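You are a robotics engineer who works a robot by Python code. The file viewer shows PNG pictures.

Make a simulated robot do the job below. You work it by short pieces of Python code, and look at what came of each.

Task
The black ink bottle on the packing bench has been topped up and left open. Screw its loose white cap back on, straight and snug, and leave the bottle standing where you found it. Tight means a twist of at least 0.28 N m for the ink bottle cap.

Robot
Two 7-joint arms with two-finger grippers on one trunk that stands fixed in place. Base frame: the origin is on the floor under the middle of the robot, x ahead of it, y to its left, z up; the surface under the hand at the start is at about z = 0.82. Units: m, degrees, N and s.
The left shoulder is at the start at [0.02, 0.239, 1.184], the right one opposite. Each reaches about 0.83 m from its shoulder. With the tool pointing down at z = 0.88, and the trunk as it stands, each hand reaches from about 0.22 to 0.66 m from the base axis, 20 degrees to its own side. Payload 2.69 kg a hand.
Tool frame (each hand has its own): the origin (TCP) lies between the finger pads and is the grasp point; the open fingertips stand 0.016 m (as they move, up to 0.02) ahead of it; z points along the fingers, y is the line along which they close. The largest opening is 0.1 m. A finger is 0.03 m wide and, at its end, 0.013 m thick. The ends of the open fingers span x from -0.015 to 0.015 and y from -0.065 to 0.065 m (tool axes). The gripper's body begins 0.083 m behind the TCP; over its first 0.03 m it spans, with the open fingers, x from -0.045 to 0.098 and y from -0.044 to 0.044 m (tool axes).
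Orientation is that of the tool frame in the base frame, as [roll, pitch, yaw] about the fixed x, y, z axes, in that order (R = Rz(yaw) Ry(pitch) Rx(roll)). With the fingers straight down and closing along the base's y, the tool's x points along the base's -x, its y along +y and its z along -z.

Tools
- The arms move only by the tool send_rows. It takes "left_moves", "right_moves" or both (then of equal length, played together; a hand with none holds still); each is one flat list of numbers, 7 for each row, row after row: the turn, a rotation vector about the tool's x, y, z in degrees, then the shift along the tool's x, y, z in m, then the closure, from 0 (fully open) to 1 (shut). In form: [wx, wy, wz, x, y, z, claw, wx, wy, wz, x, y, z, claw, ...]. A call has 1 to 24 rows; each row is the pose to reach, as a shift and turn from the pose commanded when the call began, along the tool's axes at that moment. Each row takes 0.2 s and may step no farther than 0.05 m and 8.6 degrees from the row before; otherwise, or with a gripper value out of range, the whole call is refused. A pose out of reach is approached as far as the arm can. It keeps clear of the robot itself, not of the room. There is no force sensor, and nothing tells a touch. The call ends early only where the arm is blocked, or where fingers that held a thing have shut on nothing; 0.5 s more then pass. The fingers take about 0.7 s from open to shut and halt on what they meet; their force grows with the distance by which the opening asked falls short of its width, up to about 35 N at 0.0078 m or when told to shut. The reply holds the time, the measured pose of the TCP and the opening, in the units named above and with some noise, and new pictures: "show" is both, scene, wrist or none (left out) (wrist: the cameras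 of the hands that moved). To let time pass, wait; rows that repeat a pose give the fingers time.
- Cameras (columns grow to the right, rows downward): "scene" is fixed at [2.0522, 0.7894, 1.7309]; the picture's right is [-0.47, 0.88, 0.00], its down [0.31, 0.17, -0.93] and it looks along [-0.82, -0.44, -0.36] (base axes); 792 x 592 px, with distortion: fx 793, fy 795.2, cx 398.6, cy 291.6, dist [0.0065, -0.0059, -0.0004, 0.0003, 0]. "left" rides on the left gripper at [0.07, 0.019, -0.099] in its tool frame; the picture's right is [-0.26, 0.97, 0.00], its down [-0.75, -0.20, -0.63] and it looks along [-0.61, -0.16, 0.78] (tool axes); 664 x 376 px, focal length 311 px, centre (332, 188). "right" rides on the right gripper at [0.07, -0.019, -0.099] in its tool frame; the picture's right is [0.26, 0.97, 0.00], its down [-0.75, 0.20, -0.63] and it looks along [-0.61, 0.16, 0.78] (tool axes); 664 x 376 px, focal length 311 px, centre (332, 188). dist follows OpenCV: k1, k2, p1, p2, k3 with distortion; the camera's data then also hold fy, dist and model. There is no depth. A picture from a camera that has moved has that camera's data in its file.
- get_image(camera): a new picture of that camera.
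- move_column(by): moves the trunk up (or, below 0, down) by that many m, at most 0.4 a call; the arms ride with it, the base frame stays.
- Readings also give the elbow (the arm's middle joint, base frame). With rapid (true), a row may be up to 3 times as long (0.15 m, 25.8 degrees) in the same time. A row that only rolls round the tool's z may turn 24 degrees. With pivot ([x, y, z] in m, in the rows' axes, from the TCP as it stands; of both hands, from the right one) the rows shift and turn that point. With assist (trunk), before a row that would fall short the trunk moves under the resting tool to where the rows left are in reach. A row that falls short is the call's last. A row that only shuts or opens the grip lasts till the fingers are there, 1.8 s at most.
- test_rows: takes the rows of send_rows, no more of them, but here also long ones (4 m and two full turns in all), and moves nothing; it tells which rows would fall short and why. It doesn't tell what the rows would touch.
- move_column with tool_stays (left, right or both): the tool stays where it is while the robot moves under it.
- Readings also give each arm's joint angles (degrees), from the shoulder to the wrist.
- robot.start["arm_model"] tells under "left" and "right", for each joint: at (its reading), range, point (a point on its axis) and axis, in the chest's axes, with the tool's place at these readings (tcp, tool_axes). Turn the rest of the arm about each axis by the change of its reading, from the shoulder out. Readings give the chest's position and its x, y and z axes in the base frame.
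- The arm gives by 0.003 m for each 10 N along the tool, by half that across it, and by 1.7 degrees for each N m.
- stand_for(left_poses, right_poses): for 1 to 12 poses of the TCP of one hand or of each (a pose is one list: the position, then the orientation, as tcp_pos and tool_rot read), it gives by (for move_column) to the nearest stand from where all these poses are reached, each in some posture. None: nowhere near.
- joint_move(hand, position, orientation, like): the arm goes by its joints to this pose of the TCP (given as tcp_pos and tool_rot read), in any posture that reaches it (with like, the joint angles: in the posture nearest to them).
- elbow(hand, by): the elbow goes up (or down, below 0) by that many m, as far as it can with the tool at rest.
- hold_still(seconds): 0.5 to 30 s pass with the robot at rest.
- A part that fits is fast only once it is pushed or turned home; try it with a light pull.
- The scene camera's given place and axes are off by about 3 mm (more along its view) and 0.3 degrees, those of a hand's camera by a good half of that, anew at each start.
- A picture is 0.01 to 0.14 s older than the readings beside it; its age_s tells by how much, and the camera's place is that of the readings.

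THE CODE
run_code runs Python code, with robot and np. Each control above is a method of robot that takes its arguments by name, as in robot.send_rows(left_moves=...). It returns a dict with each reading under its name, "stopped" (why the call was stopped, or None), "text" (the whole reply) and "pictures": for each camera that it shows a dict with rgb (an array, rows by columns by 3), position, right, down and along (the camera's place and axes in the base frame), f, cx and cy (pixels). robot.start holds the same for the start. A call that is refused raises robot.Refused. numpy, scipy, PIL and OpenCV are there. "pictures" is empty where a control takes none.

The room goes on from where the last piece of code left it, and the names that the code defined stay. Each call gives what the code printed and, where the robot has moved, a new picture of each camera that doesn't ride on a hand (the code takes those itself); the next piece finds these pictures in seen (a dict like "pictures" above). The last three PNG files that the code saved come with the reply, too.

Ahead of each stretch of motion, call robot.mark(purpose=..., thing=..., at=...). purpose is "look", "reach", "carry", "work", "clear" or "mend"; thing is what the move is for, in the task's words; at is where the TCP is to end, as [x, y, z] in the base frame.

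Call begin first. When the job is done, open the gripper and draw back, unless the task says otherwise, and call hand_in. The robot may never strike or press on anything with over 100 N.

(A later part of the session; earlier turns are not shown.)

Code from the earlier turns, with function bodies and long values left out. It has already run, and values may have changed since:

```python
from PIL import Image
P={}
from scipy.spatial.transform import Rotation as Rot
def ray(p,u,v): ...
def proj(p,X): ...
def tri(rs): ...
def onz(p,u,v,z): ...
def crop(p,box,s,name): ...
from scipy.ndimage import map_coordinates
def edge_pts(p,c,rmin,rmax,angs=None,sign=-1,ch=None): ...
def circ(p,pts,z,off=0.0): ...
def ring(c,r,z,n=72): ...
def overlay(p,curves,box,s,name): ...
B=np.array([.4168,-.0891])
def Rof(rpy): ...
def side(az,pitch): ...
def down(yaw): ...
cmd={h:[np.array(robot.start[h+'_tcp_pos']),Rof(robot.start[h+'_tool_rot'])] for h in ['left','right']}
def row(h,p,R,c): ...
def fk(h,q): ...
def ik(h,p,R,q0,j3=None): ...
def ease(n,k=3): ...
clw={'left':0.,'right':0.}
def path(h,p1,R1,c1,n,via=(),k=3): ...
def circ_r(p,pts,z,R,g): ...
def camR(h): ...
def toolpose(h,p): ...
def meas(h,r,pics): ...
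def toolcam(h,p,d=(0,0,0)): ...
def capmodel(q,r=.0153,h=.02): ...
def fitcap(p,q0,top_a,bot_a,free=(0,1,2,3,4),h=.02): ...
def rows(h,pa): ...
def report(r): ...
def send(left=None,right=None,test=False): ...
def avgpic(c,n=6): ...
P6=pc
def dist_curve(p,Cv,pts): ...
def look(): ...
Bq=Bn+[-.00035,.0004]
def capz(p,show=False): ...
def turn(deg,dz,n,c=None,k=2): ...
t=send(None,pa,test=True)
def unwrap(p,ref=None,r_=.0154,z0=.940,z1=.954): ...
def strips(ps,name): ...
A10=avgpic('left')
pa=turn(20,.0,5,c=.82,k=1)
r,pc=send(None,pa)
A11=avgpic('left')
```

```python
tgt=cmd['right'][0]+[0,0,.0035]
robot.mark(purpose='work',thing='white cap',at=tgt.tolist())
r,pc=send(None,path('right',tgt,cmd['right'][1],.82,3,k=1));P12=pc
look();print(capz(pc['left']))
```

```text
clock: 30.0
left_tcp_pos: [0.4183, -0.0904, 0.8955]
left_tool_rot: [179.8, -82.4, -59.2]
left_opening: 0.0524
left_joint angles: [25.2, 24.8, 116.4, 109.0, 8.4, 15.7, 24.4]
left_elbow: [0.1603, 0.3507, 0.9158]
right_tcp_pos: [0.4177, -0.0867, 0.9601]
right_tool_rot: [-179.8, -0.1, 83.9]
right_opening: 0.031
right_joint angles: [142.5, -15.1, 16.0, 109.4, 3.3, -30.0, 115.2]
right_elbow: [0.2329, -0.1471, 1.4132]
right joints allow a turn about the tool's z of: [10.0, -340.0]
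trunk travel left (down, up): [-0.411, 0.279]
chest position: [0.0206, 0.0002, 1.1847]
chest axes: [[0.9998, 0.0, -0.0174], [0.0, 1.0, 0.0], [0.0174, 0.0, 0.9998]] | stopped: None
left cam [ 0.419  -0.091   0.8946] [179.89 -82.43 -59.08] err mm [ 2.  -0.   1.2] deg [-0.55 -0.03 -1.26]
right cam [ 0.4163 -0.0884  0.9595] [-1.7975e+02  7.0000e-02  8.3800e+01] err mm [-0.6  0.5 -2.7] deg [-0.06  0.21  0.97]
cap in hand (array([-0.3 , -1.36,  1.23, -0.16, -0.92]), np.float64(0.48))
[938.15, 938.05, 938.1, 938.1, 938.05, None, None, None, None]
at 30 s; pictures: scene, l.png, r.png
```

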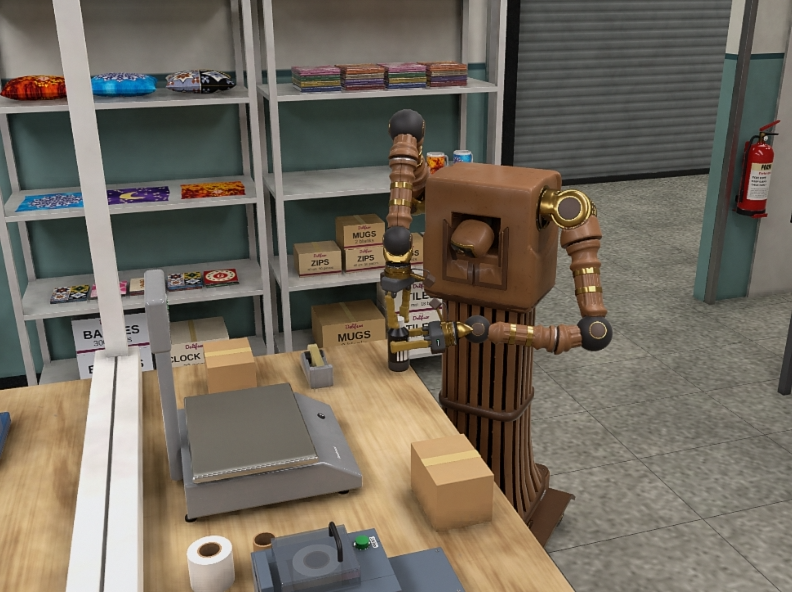

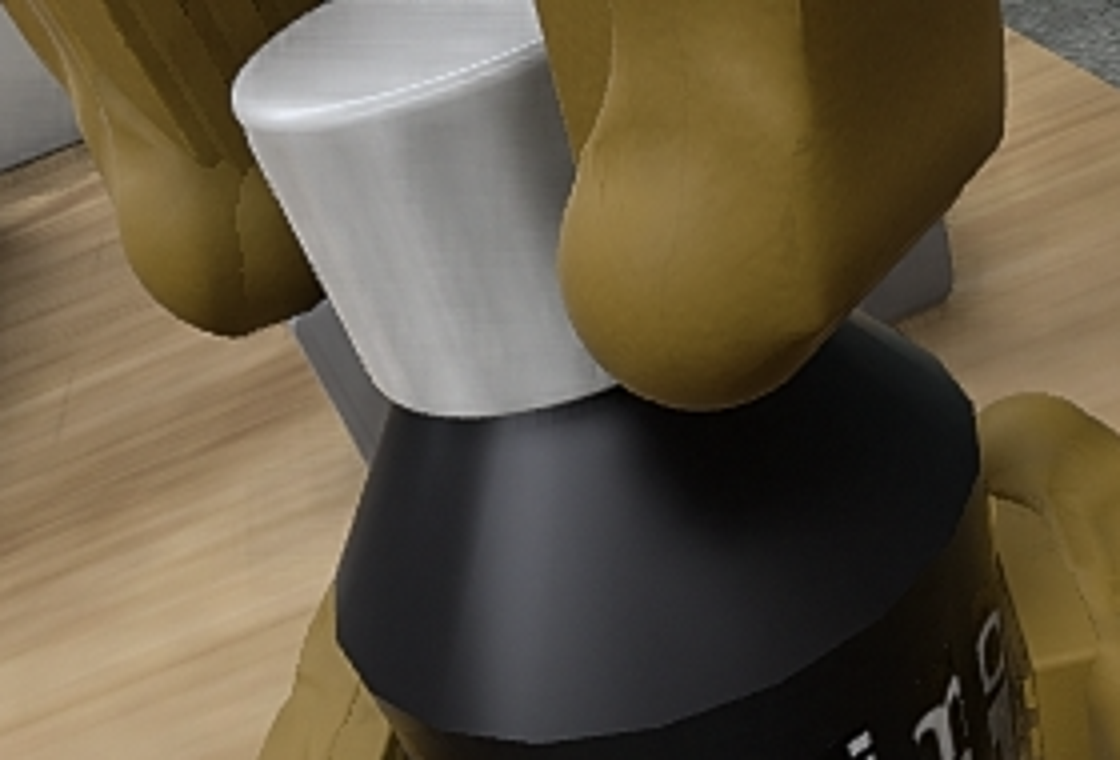

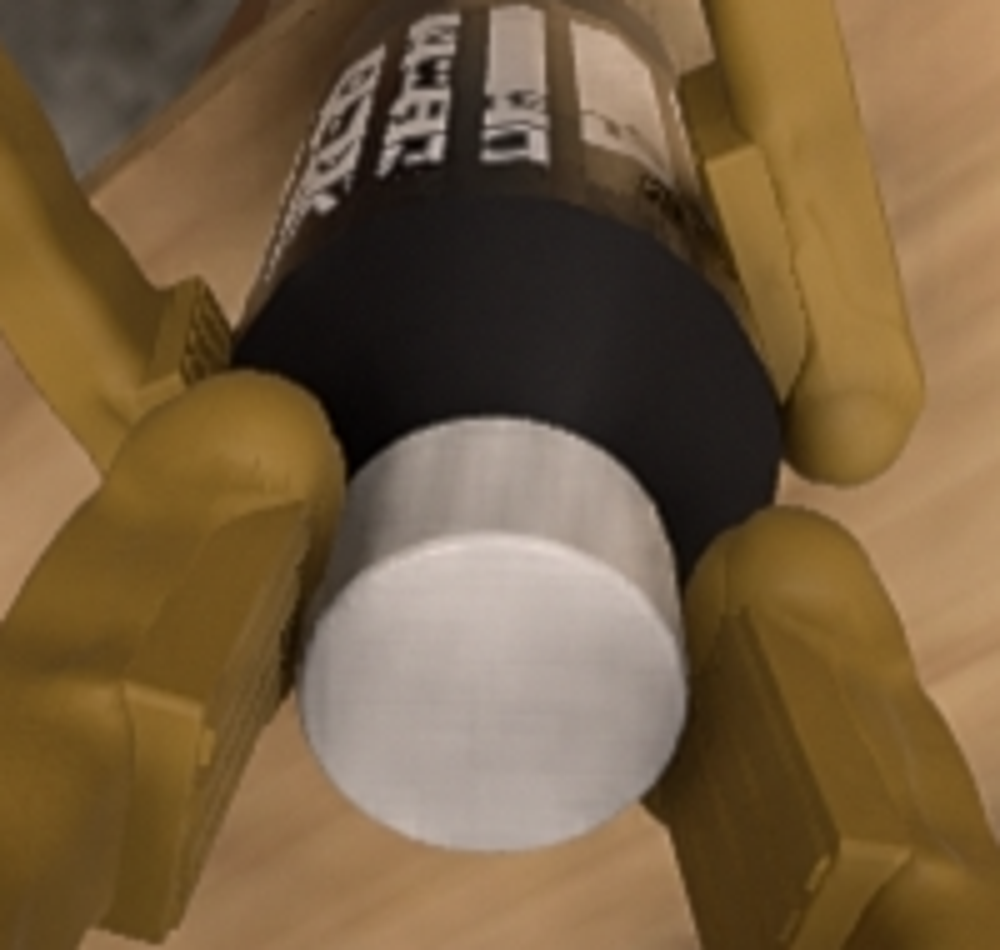

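```python
p0,R0=cmd['right']
pa=[(p0,R0,.62),(p0,R0,.5),(p0+[0,0,.001],R0,.42)]+[(p0+[0,0,.001+.11*s],R0,.42*(1-s)) for s in ease(9,2)]
t=send(None,pa,test=True);print(t)
if 'every row' in t:
    robot.mark(purpose='clear',thing='white cap',at=pa[-1][0].tolist())
    r,pc=send(None,pa);P13=pc
    crop(pc['left'],(0,0,664,376),2,'l.png');crop(pc['right'],(0,0,664,376),2,'r.png');print(capz(pc['left']))
```

```text
every row is in reach
clock: 33.2
left_tcp_pos: [0.4185, -0.0903, 0.8955]
left_tool_rot: [-179.9, -82.5, -58.6]
left_opening: 0.0524
left_joint angles: [24.2, 24.3, 117.2, 109.1, 7.5, 16.4, 24.3]
left_elbow: [0.1575, 0.348, 0.9129]
right_tcp_pos: [0.4194, -0.0873, 1.0712]
right_tool_rot: [179.9, -0.1, 83.0]
right_opening: 0.1001
right_joint angles: [157.4, -12.1, 17.6, 106.9, 4.9, -46.9, 114.6]
right_elbow: [0.1686, -0.1618, 1.4657]
right joints allow a turn about the tool's z of: [40.0, -340.0]
trunk travel left (down, up): [-0.411, 0.279]
chest position: [0.0201, 0.0003, 1.1848]
chest axes: [[0.9999, 0.0, -0.017], [0.0, 1.0, -0.0001], [0.017, 0.0001, 0.9999]] | stopped: None
left cam [ 0.4169 -0.0905  0.895 ] [179.97 -82.38 -58.45] err mm [1.  0.3 1.4] deg [-0.56 -0.07 -0.45]
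right cam [ 0.4172 -0.0878  1.0729] [ 1.7985e+02 -1.3000e-01  8.2970e+01] err mm [ 0.7  0.5 -1.5] deg [-0.01 -0.15  0.11]
[937.85, 938.05, 938.1, 938.05, 938.05, 938.1, 938.05, 938.1, 938.25]
at 33 s; pictures: scene, l.png, r.png
```

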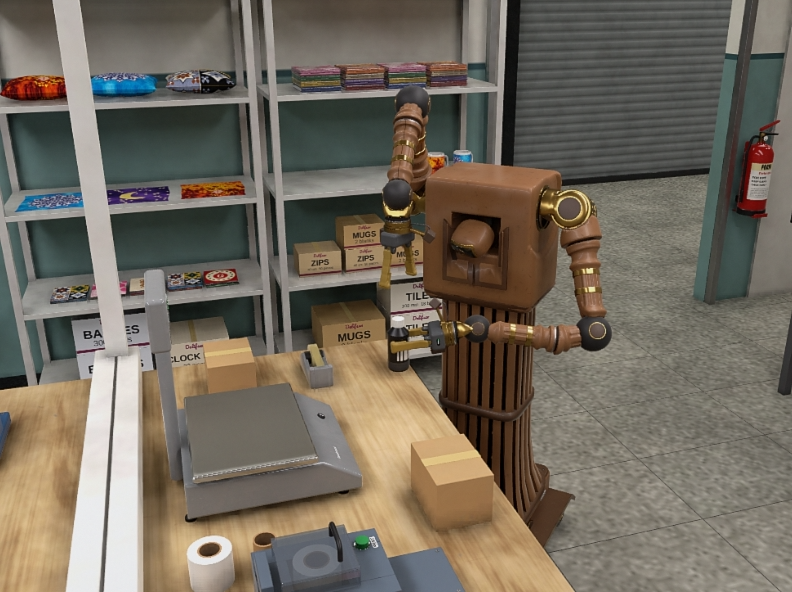

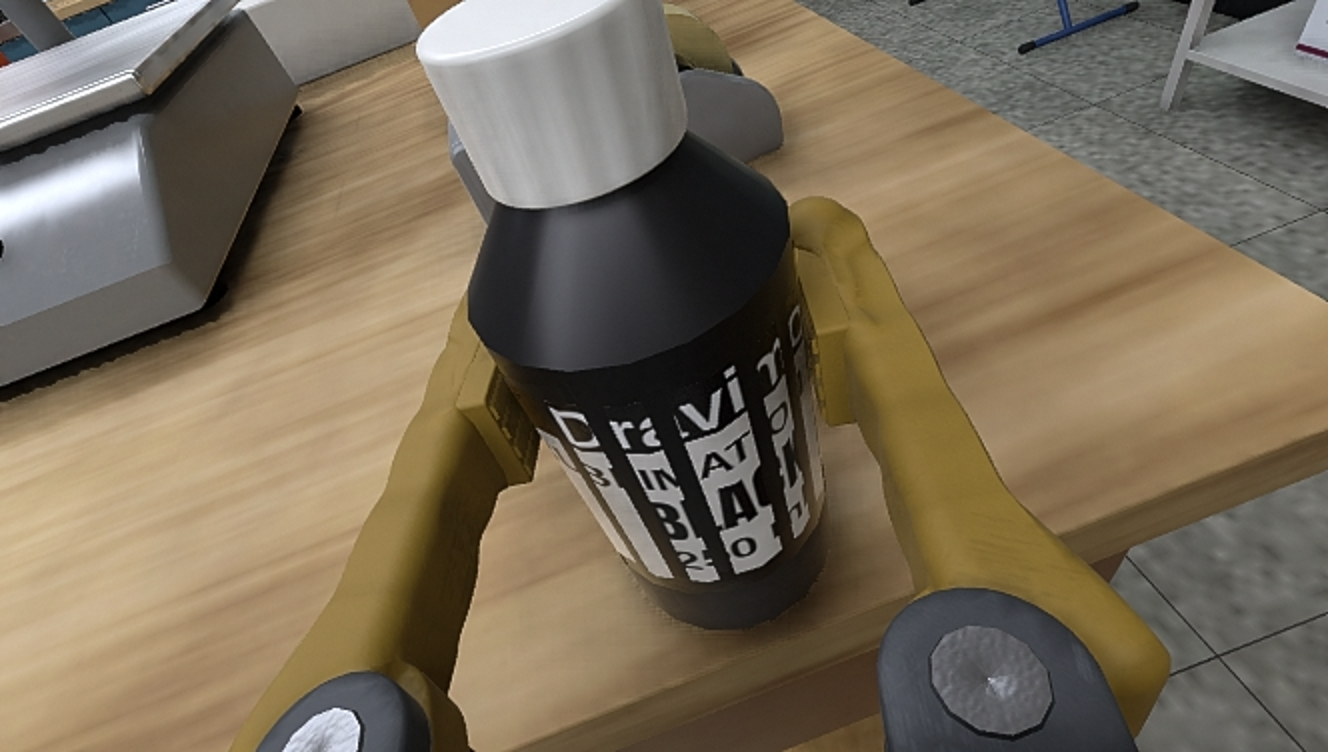

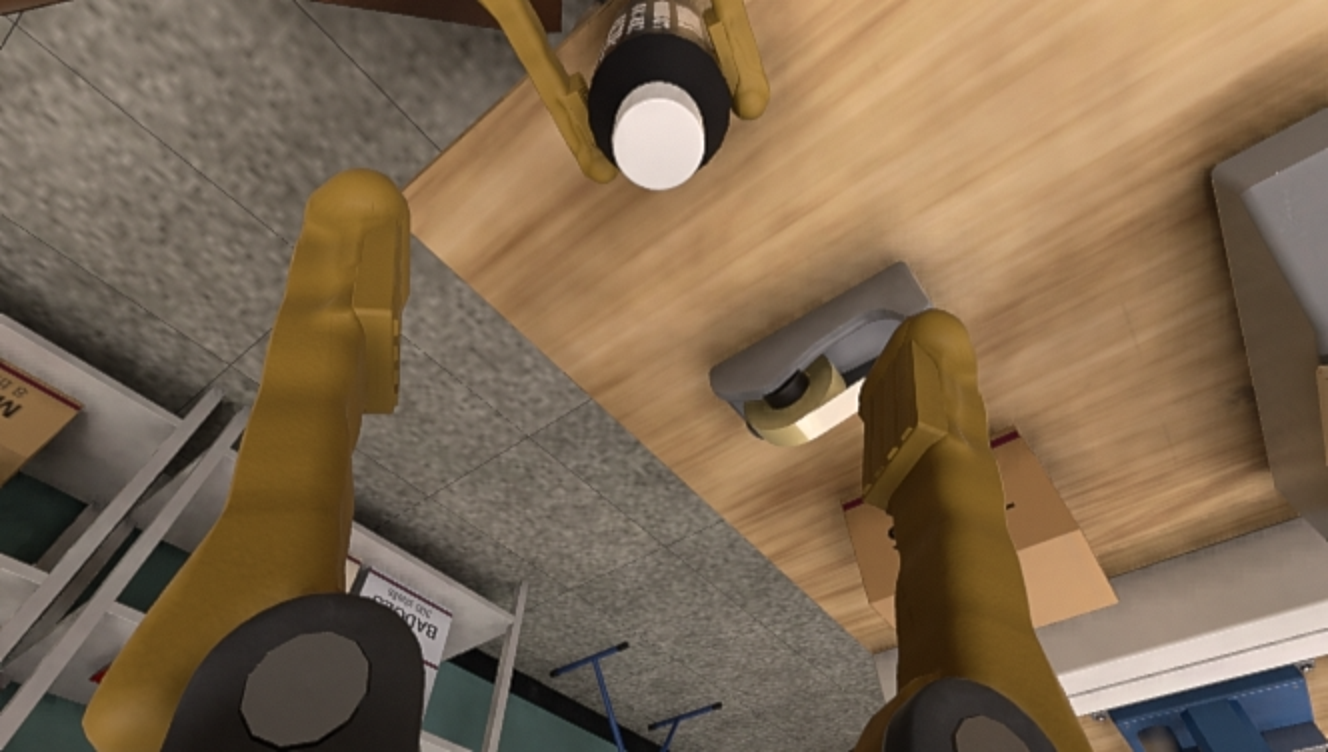

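```python
p0,R0=cmd['left'];pd=p0+[0,0,-.001]
pa=[(pd,R0,.54),(pd,R0,.46),(pd,R0,.33),(pd,R0,.18)]+[(pd-R0.apply([0,0,.11*s]),R0,.18*max(0,1-4*s)) for s in ease(13,3)]
q=np.array(r['left_joint angles'])
for p,R,c in pa[4::3]:
    q,e,el=ik('left',p,R,q);print(q,e,el)
t=send(pa,None,test=True);print(t)
if 'every row' in t:
    robot.mark(purpose='clear',thing='black ink bottle',at=pa[-1][0].tolist())
    r,pc=send(pa,None);P14=pc
    cur=[ring(B,.0154,.958),ring(B,.0154,.938),ring(B,.0275,.920),ring(B,.027,.821)]
    overlay(pc['left'],cur,(0,0,664,376),2,'l.png');overlay(pc['right'],cur,(0,0,664,376),2,'r.png')
    s_=robot.get_image(camera='scene')['pictures']['scene']
    Image.fromarray(np.hstack([Image.fromarray(x['rgb']).crop((280,270,500,450)).resize((880,720),Image.BICUBIC) for x in (P['scene'],s_)])).save('s.png')
```

```text
[ 23.2  24.3 117.7 110.    6.9  17.4  24.1] 0.0 [0.168 0.348 0.907]
[ 21.1  28.5 118.5 114.5   6.5  17.4  24.7] 0.0 [0.156 0.37  0.911]
[ 18.4  33.7 119.8 119.7   5.9  16.9  25.8] 0.0 [0.139 0.397 0.918]
[ 15.3  39.1 121.5 124.4   5.1  15.6  27. ] 0.0 [0.121 0.423 0.929]
[ 13.2  42.2 122.7 126.9   4.5  14.6  27.8] 0.0 [0.11  0.437 0.937]
every row is in reach
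clock: 37.2
left_tcp_pos: [0.3612, 0.0012, 0.907]
left_tool_rot: [-178.3, -82.1, -59.9]
left_opening: 0.1
left_joint angles: [13.1, 42.2, 123.0, 126.2, 6.1, 13.6, 26.3]
left_elbow: [0.092, 0.4381, 0.9395]
right_tcp_pos: [0.4197, -0.0874, 1.071]
right_tool_rot: [179.9, -0.1, 83.0]
right_opening: 0.1001
right_joint angles: [157.3, -12.1, 17.6, 106.9, 4.9, -46.9, 114.6]
right_elbow: [0.1686, -0.1618, 1.4657]
left joints allow a turn about the tool's z of: [340.0, -200.0]
trunk travel left (down, up): [-0.411, 0.279]
chest position: [0.0204, 0.0002, 1.1848]
chest axes: [[0.9999, 0.0, -0.0172], [0.0, 1.0, 0.0], [0.0172, 0.0, 0.9999]] | stopped: None
left cam [0.3597 0.0013 0.9055] [-178.71  -82.15  -59.45] err mm [ 1.5 -0.4 -2. ] deg [-0.19 -0.08 -0.16]
right cam [ 0.4175 -0.0879  1.0727] [ 1.7988e+02 -1.4000e-01  8.2950e+01] err mm [ 1.   0.4 -1.7] deg [-0.   -0.14  0.1 ]
at 37 s; pictures: scene, l.png, r.png, s.png
```

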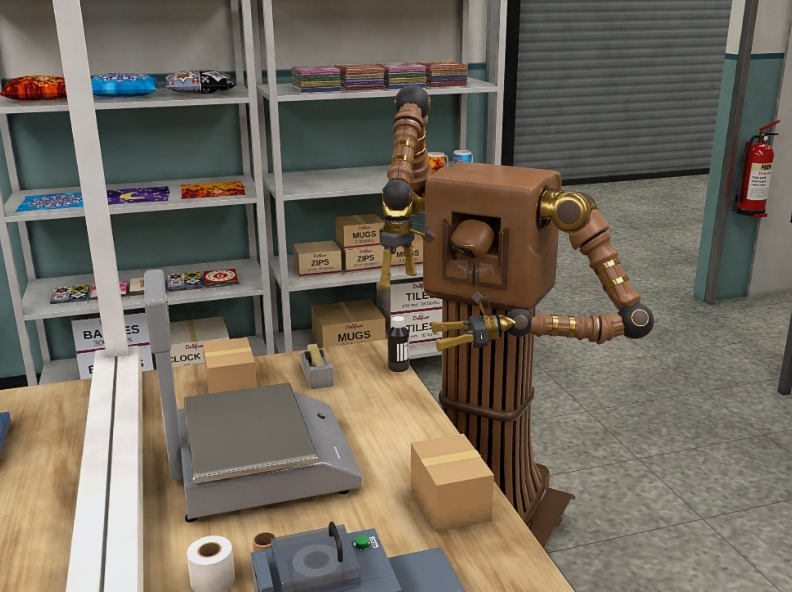

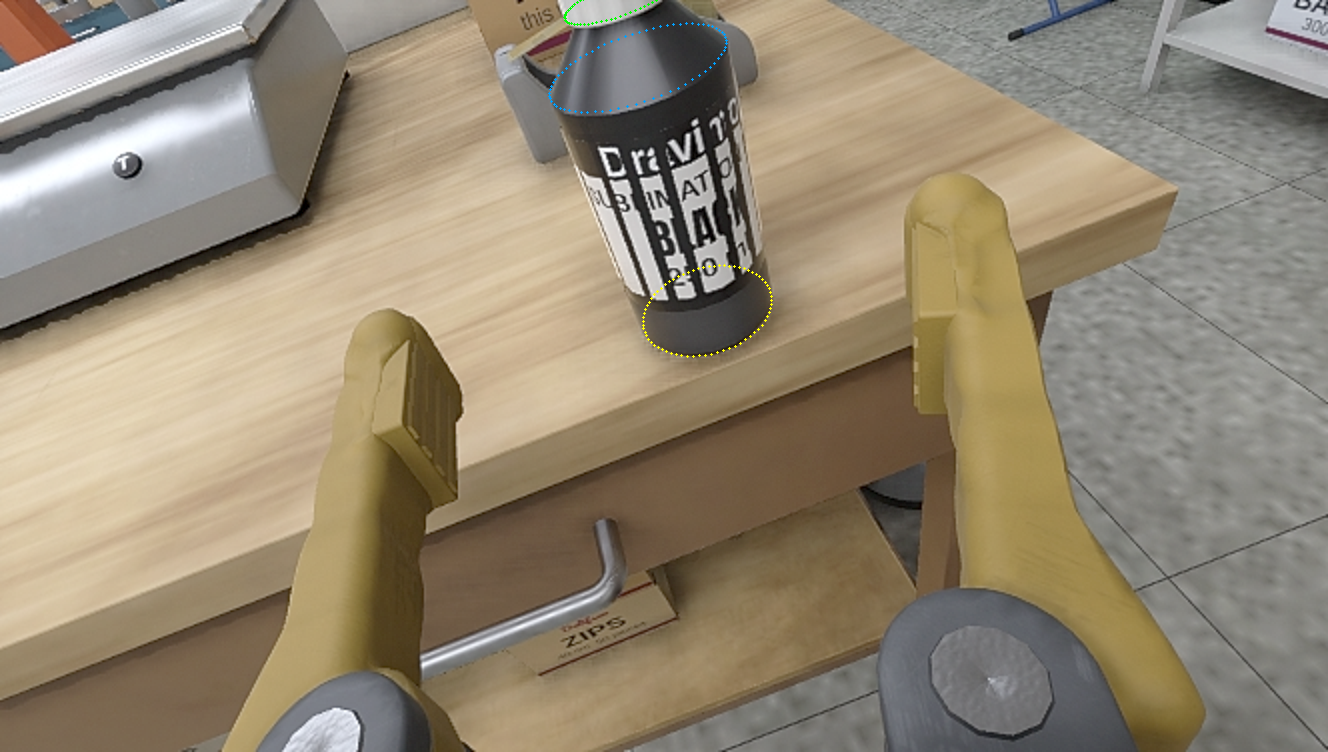

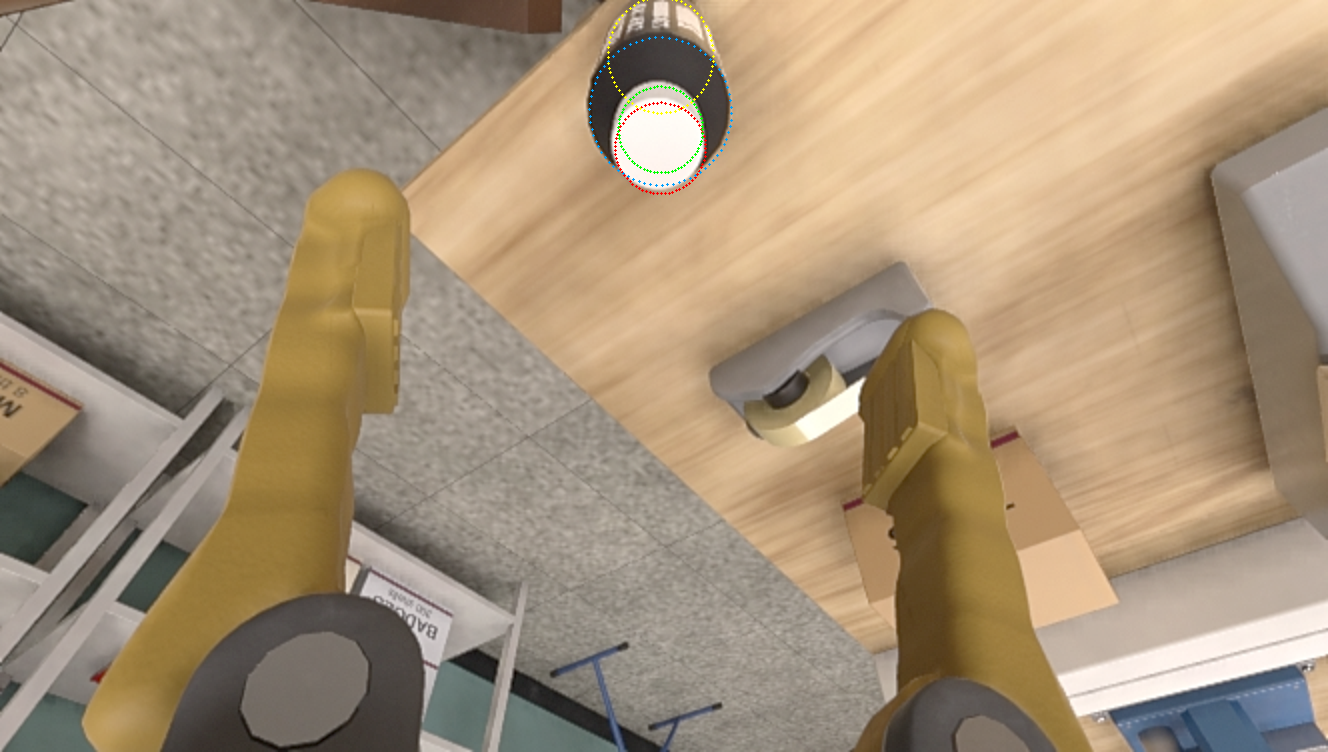

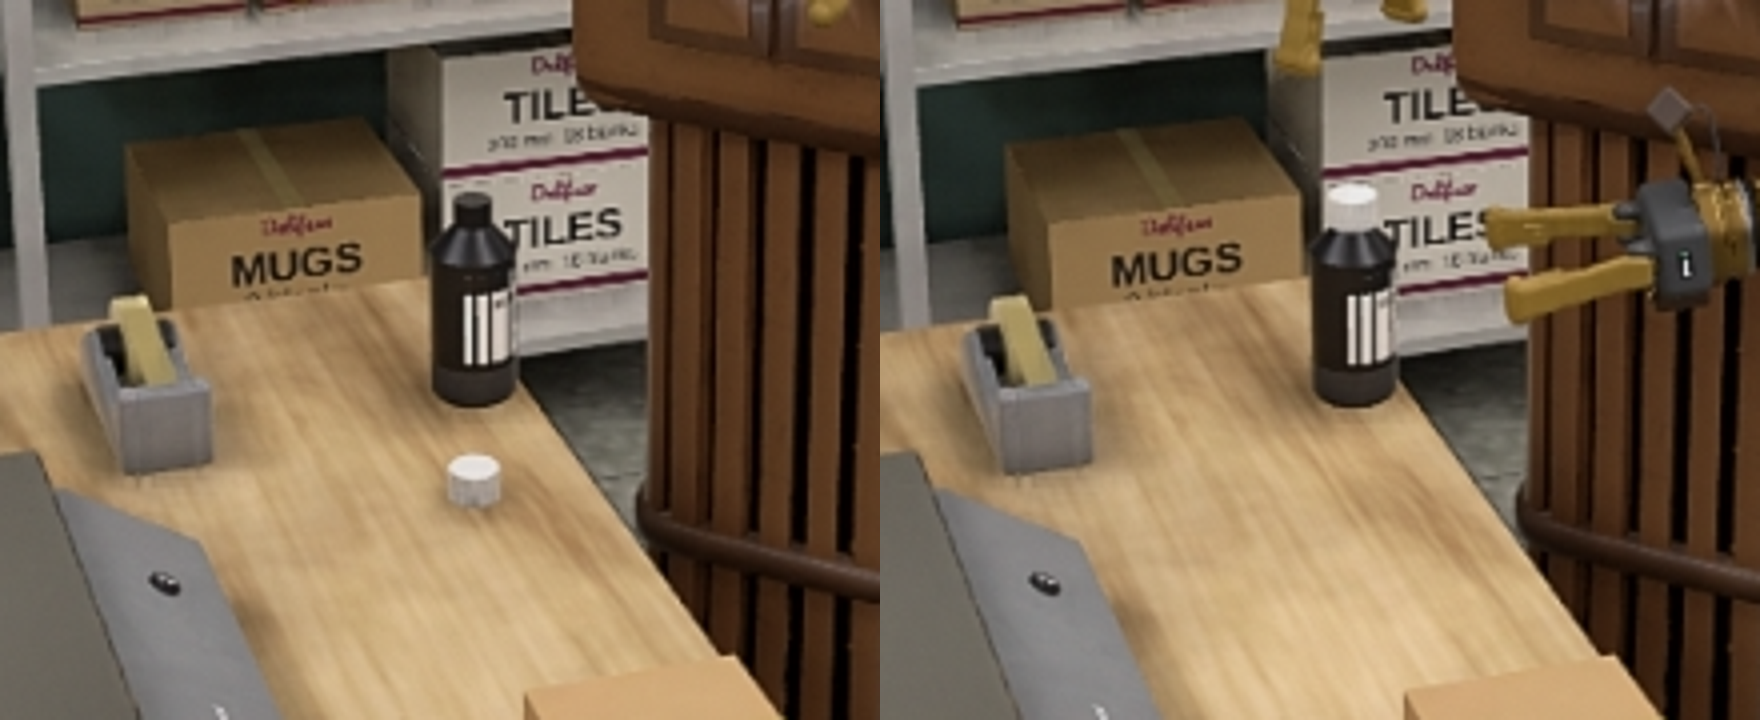

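Request:
hand_in()

```text
Handed in.
```

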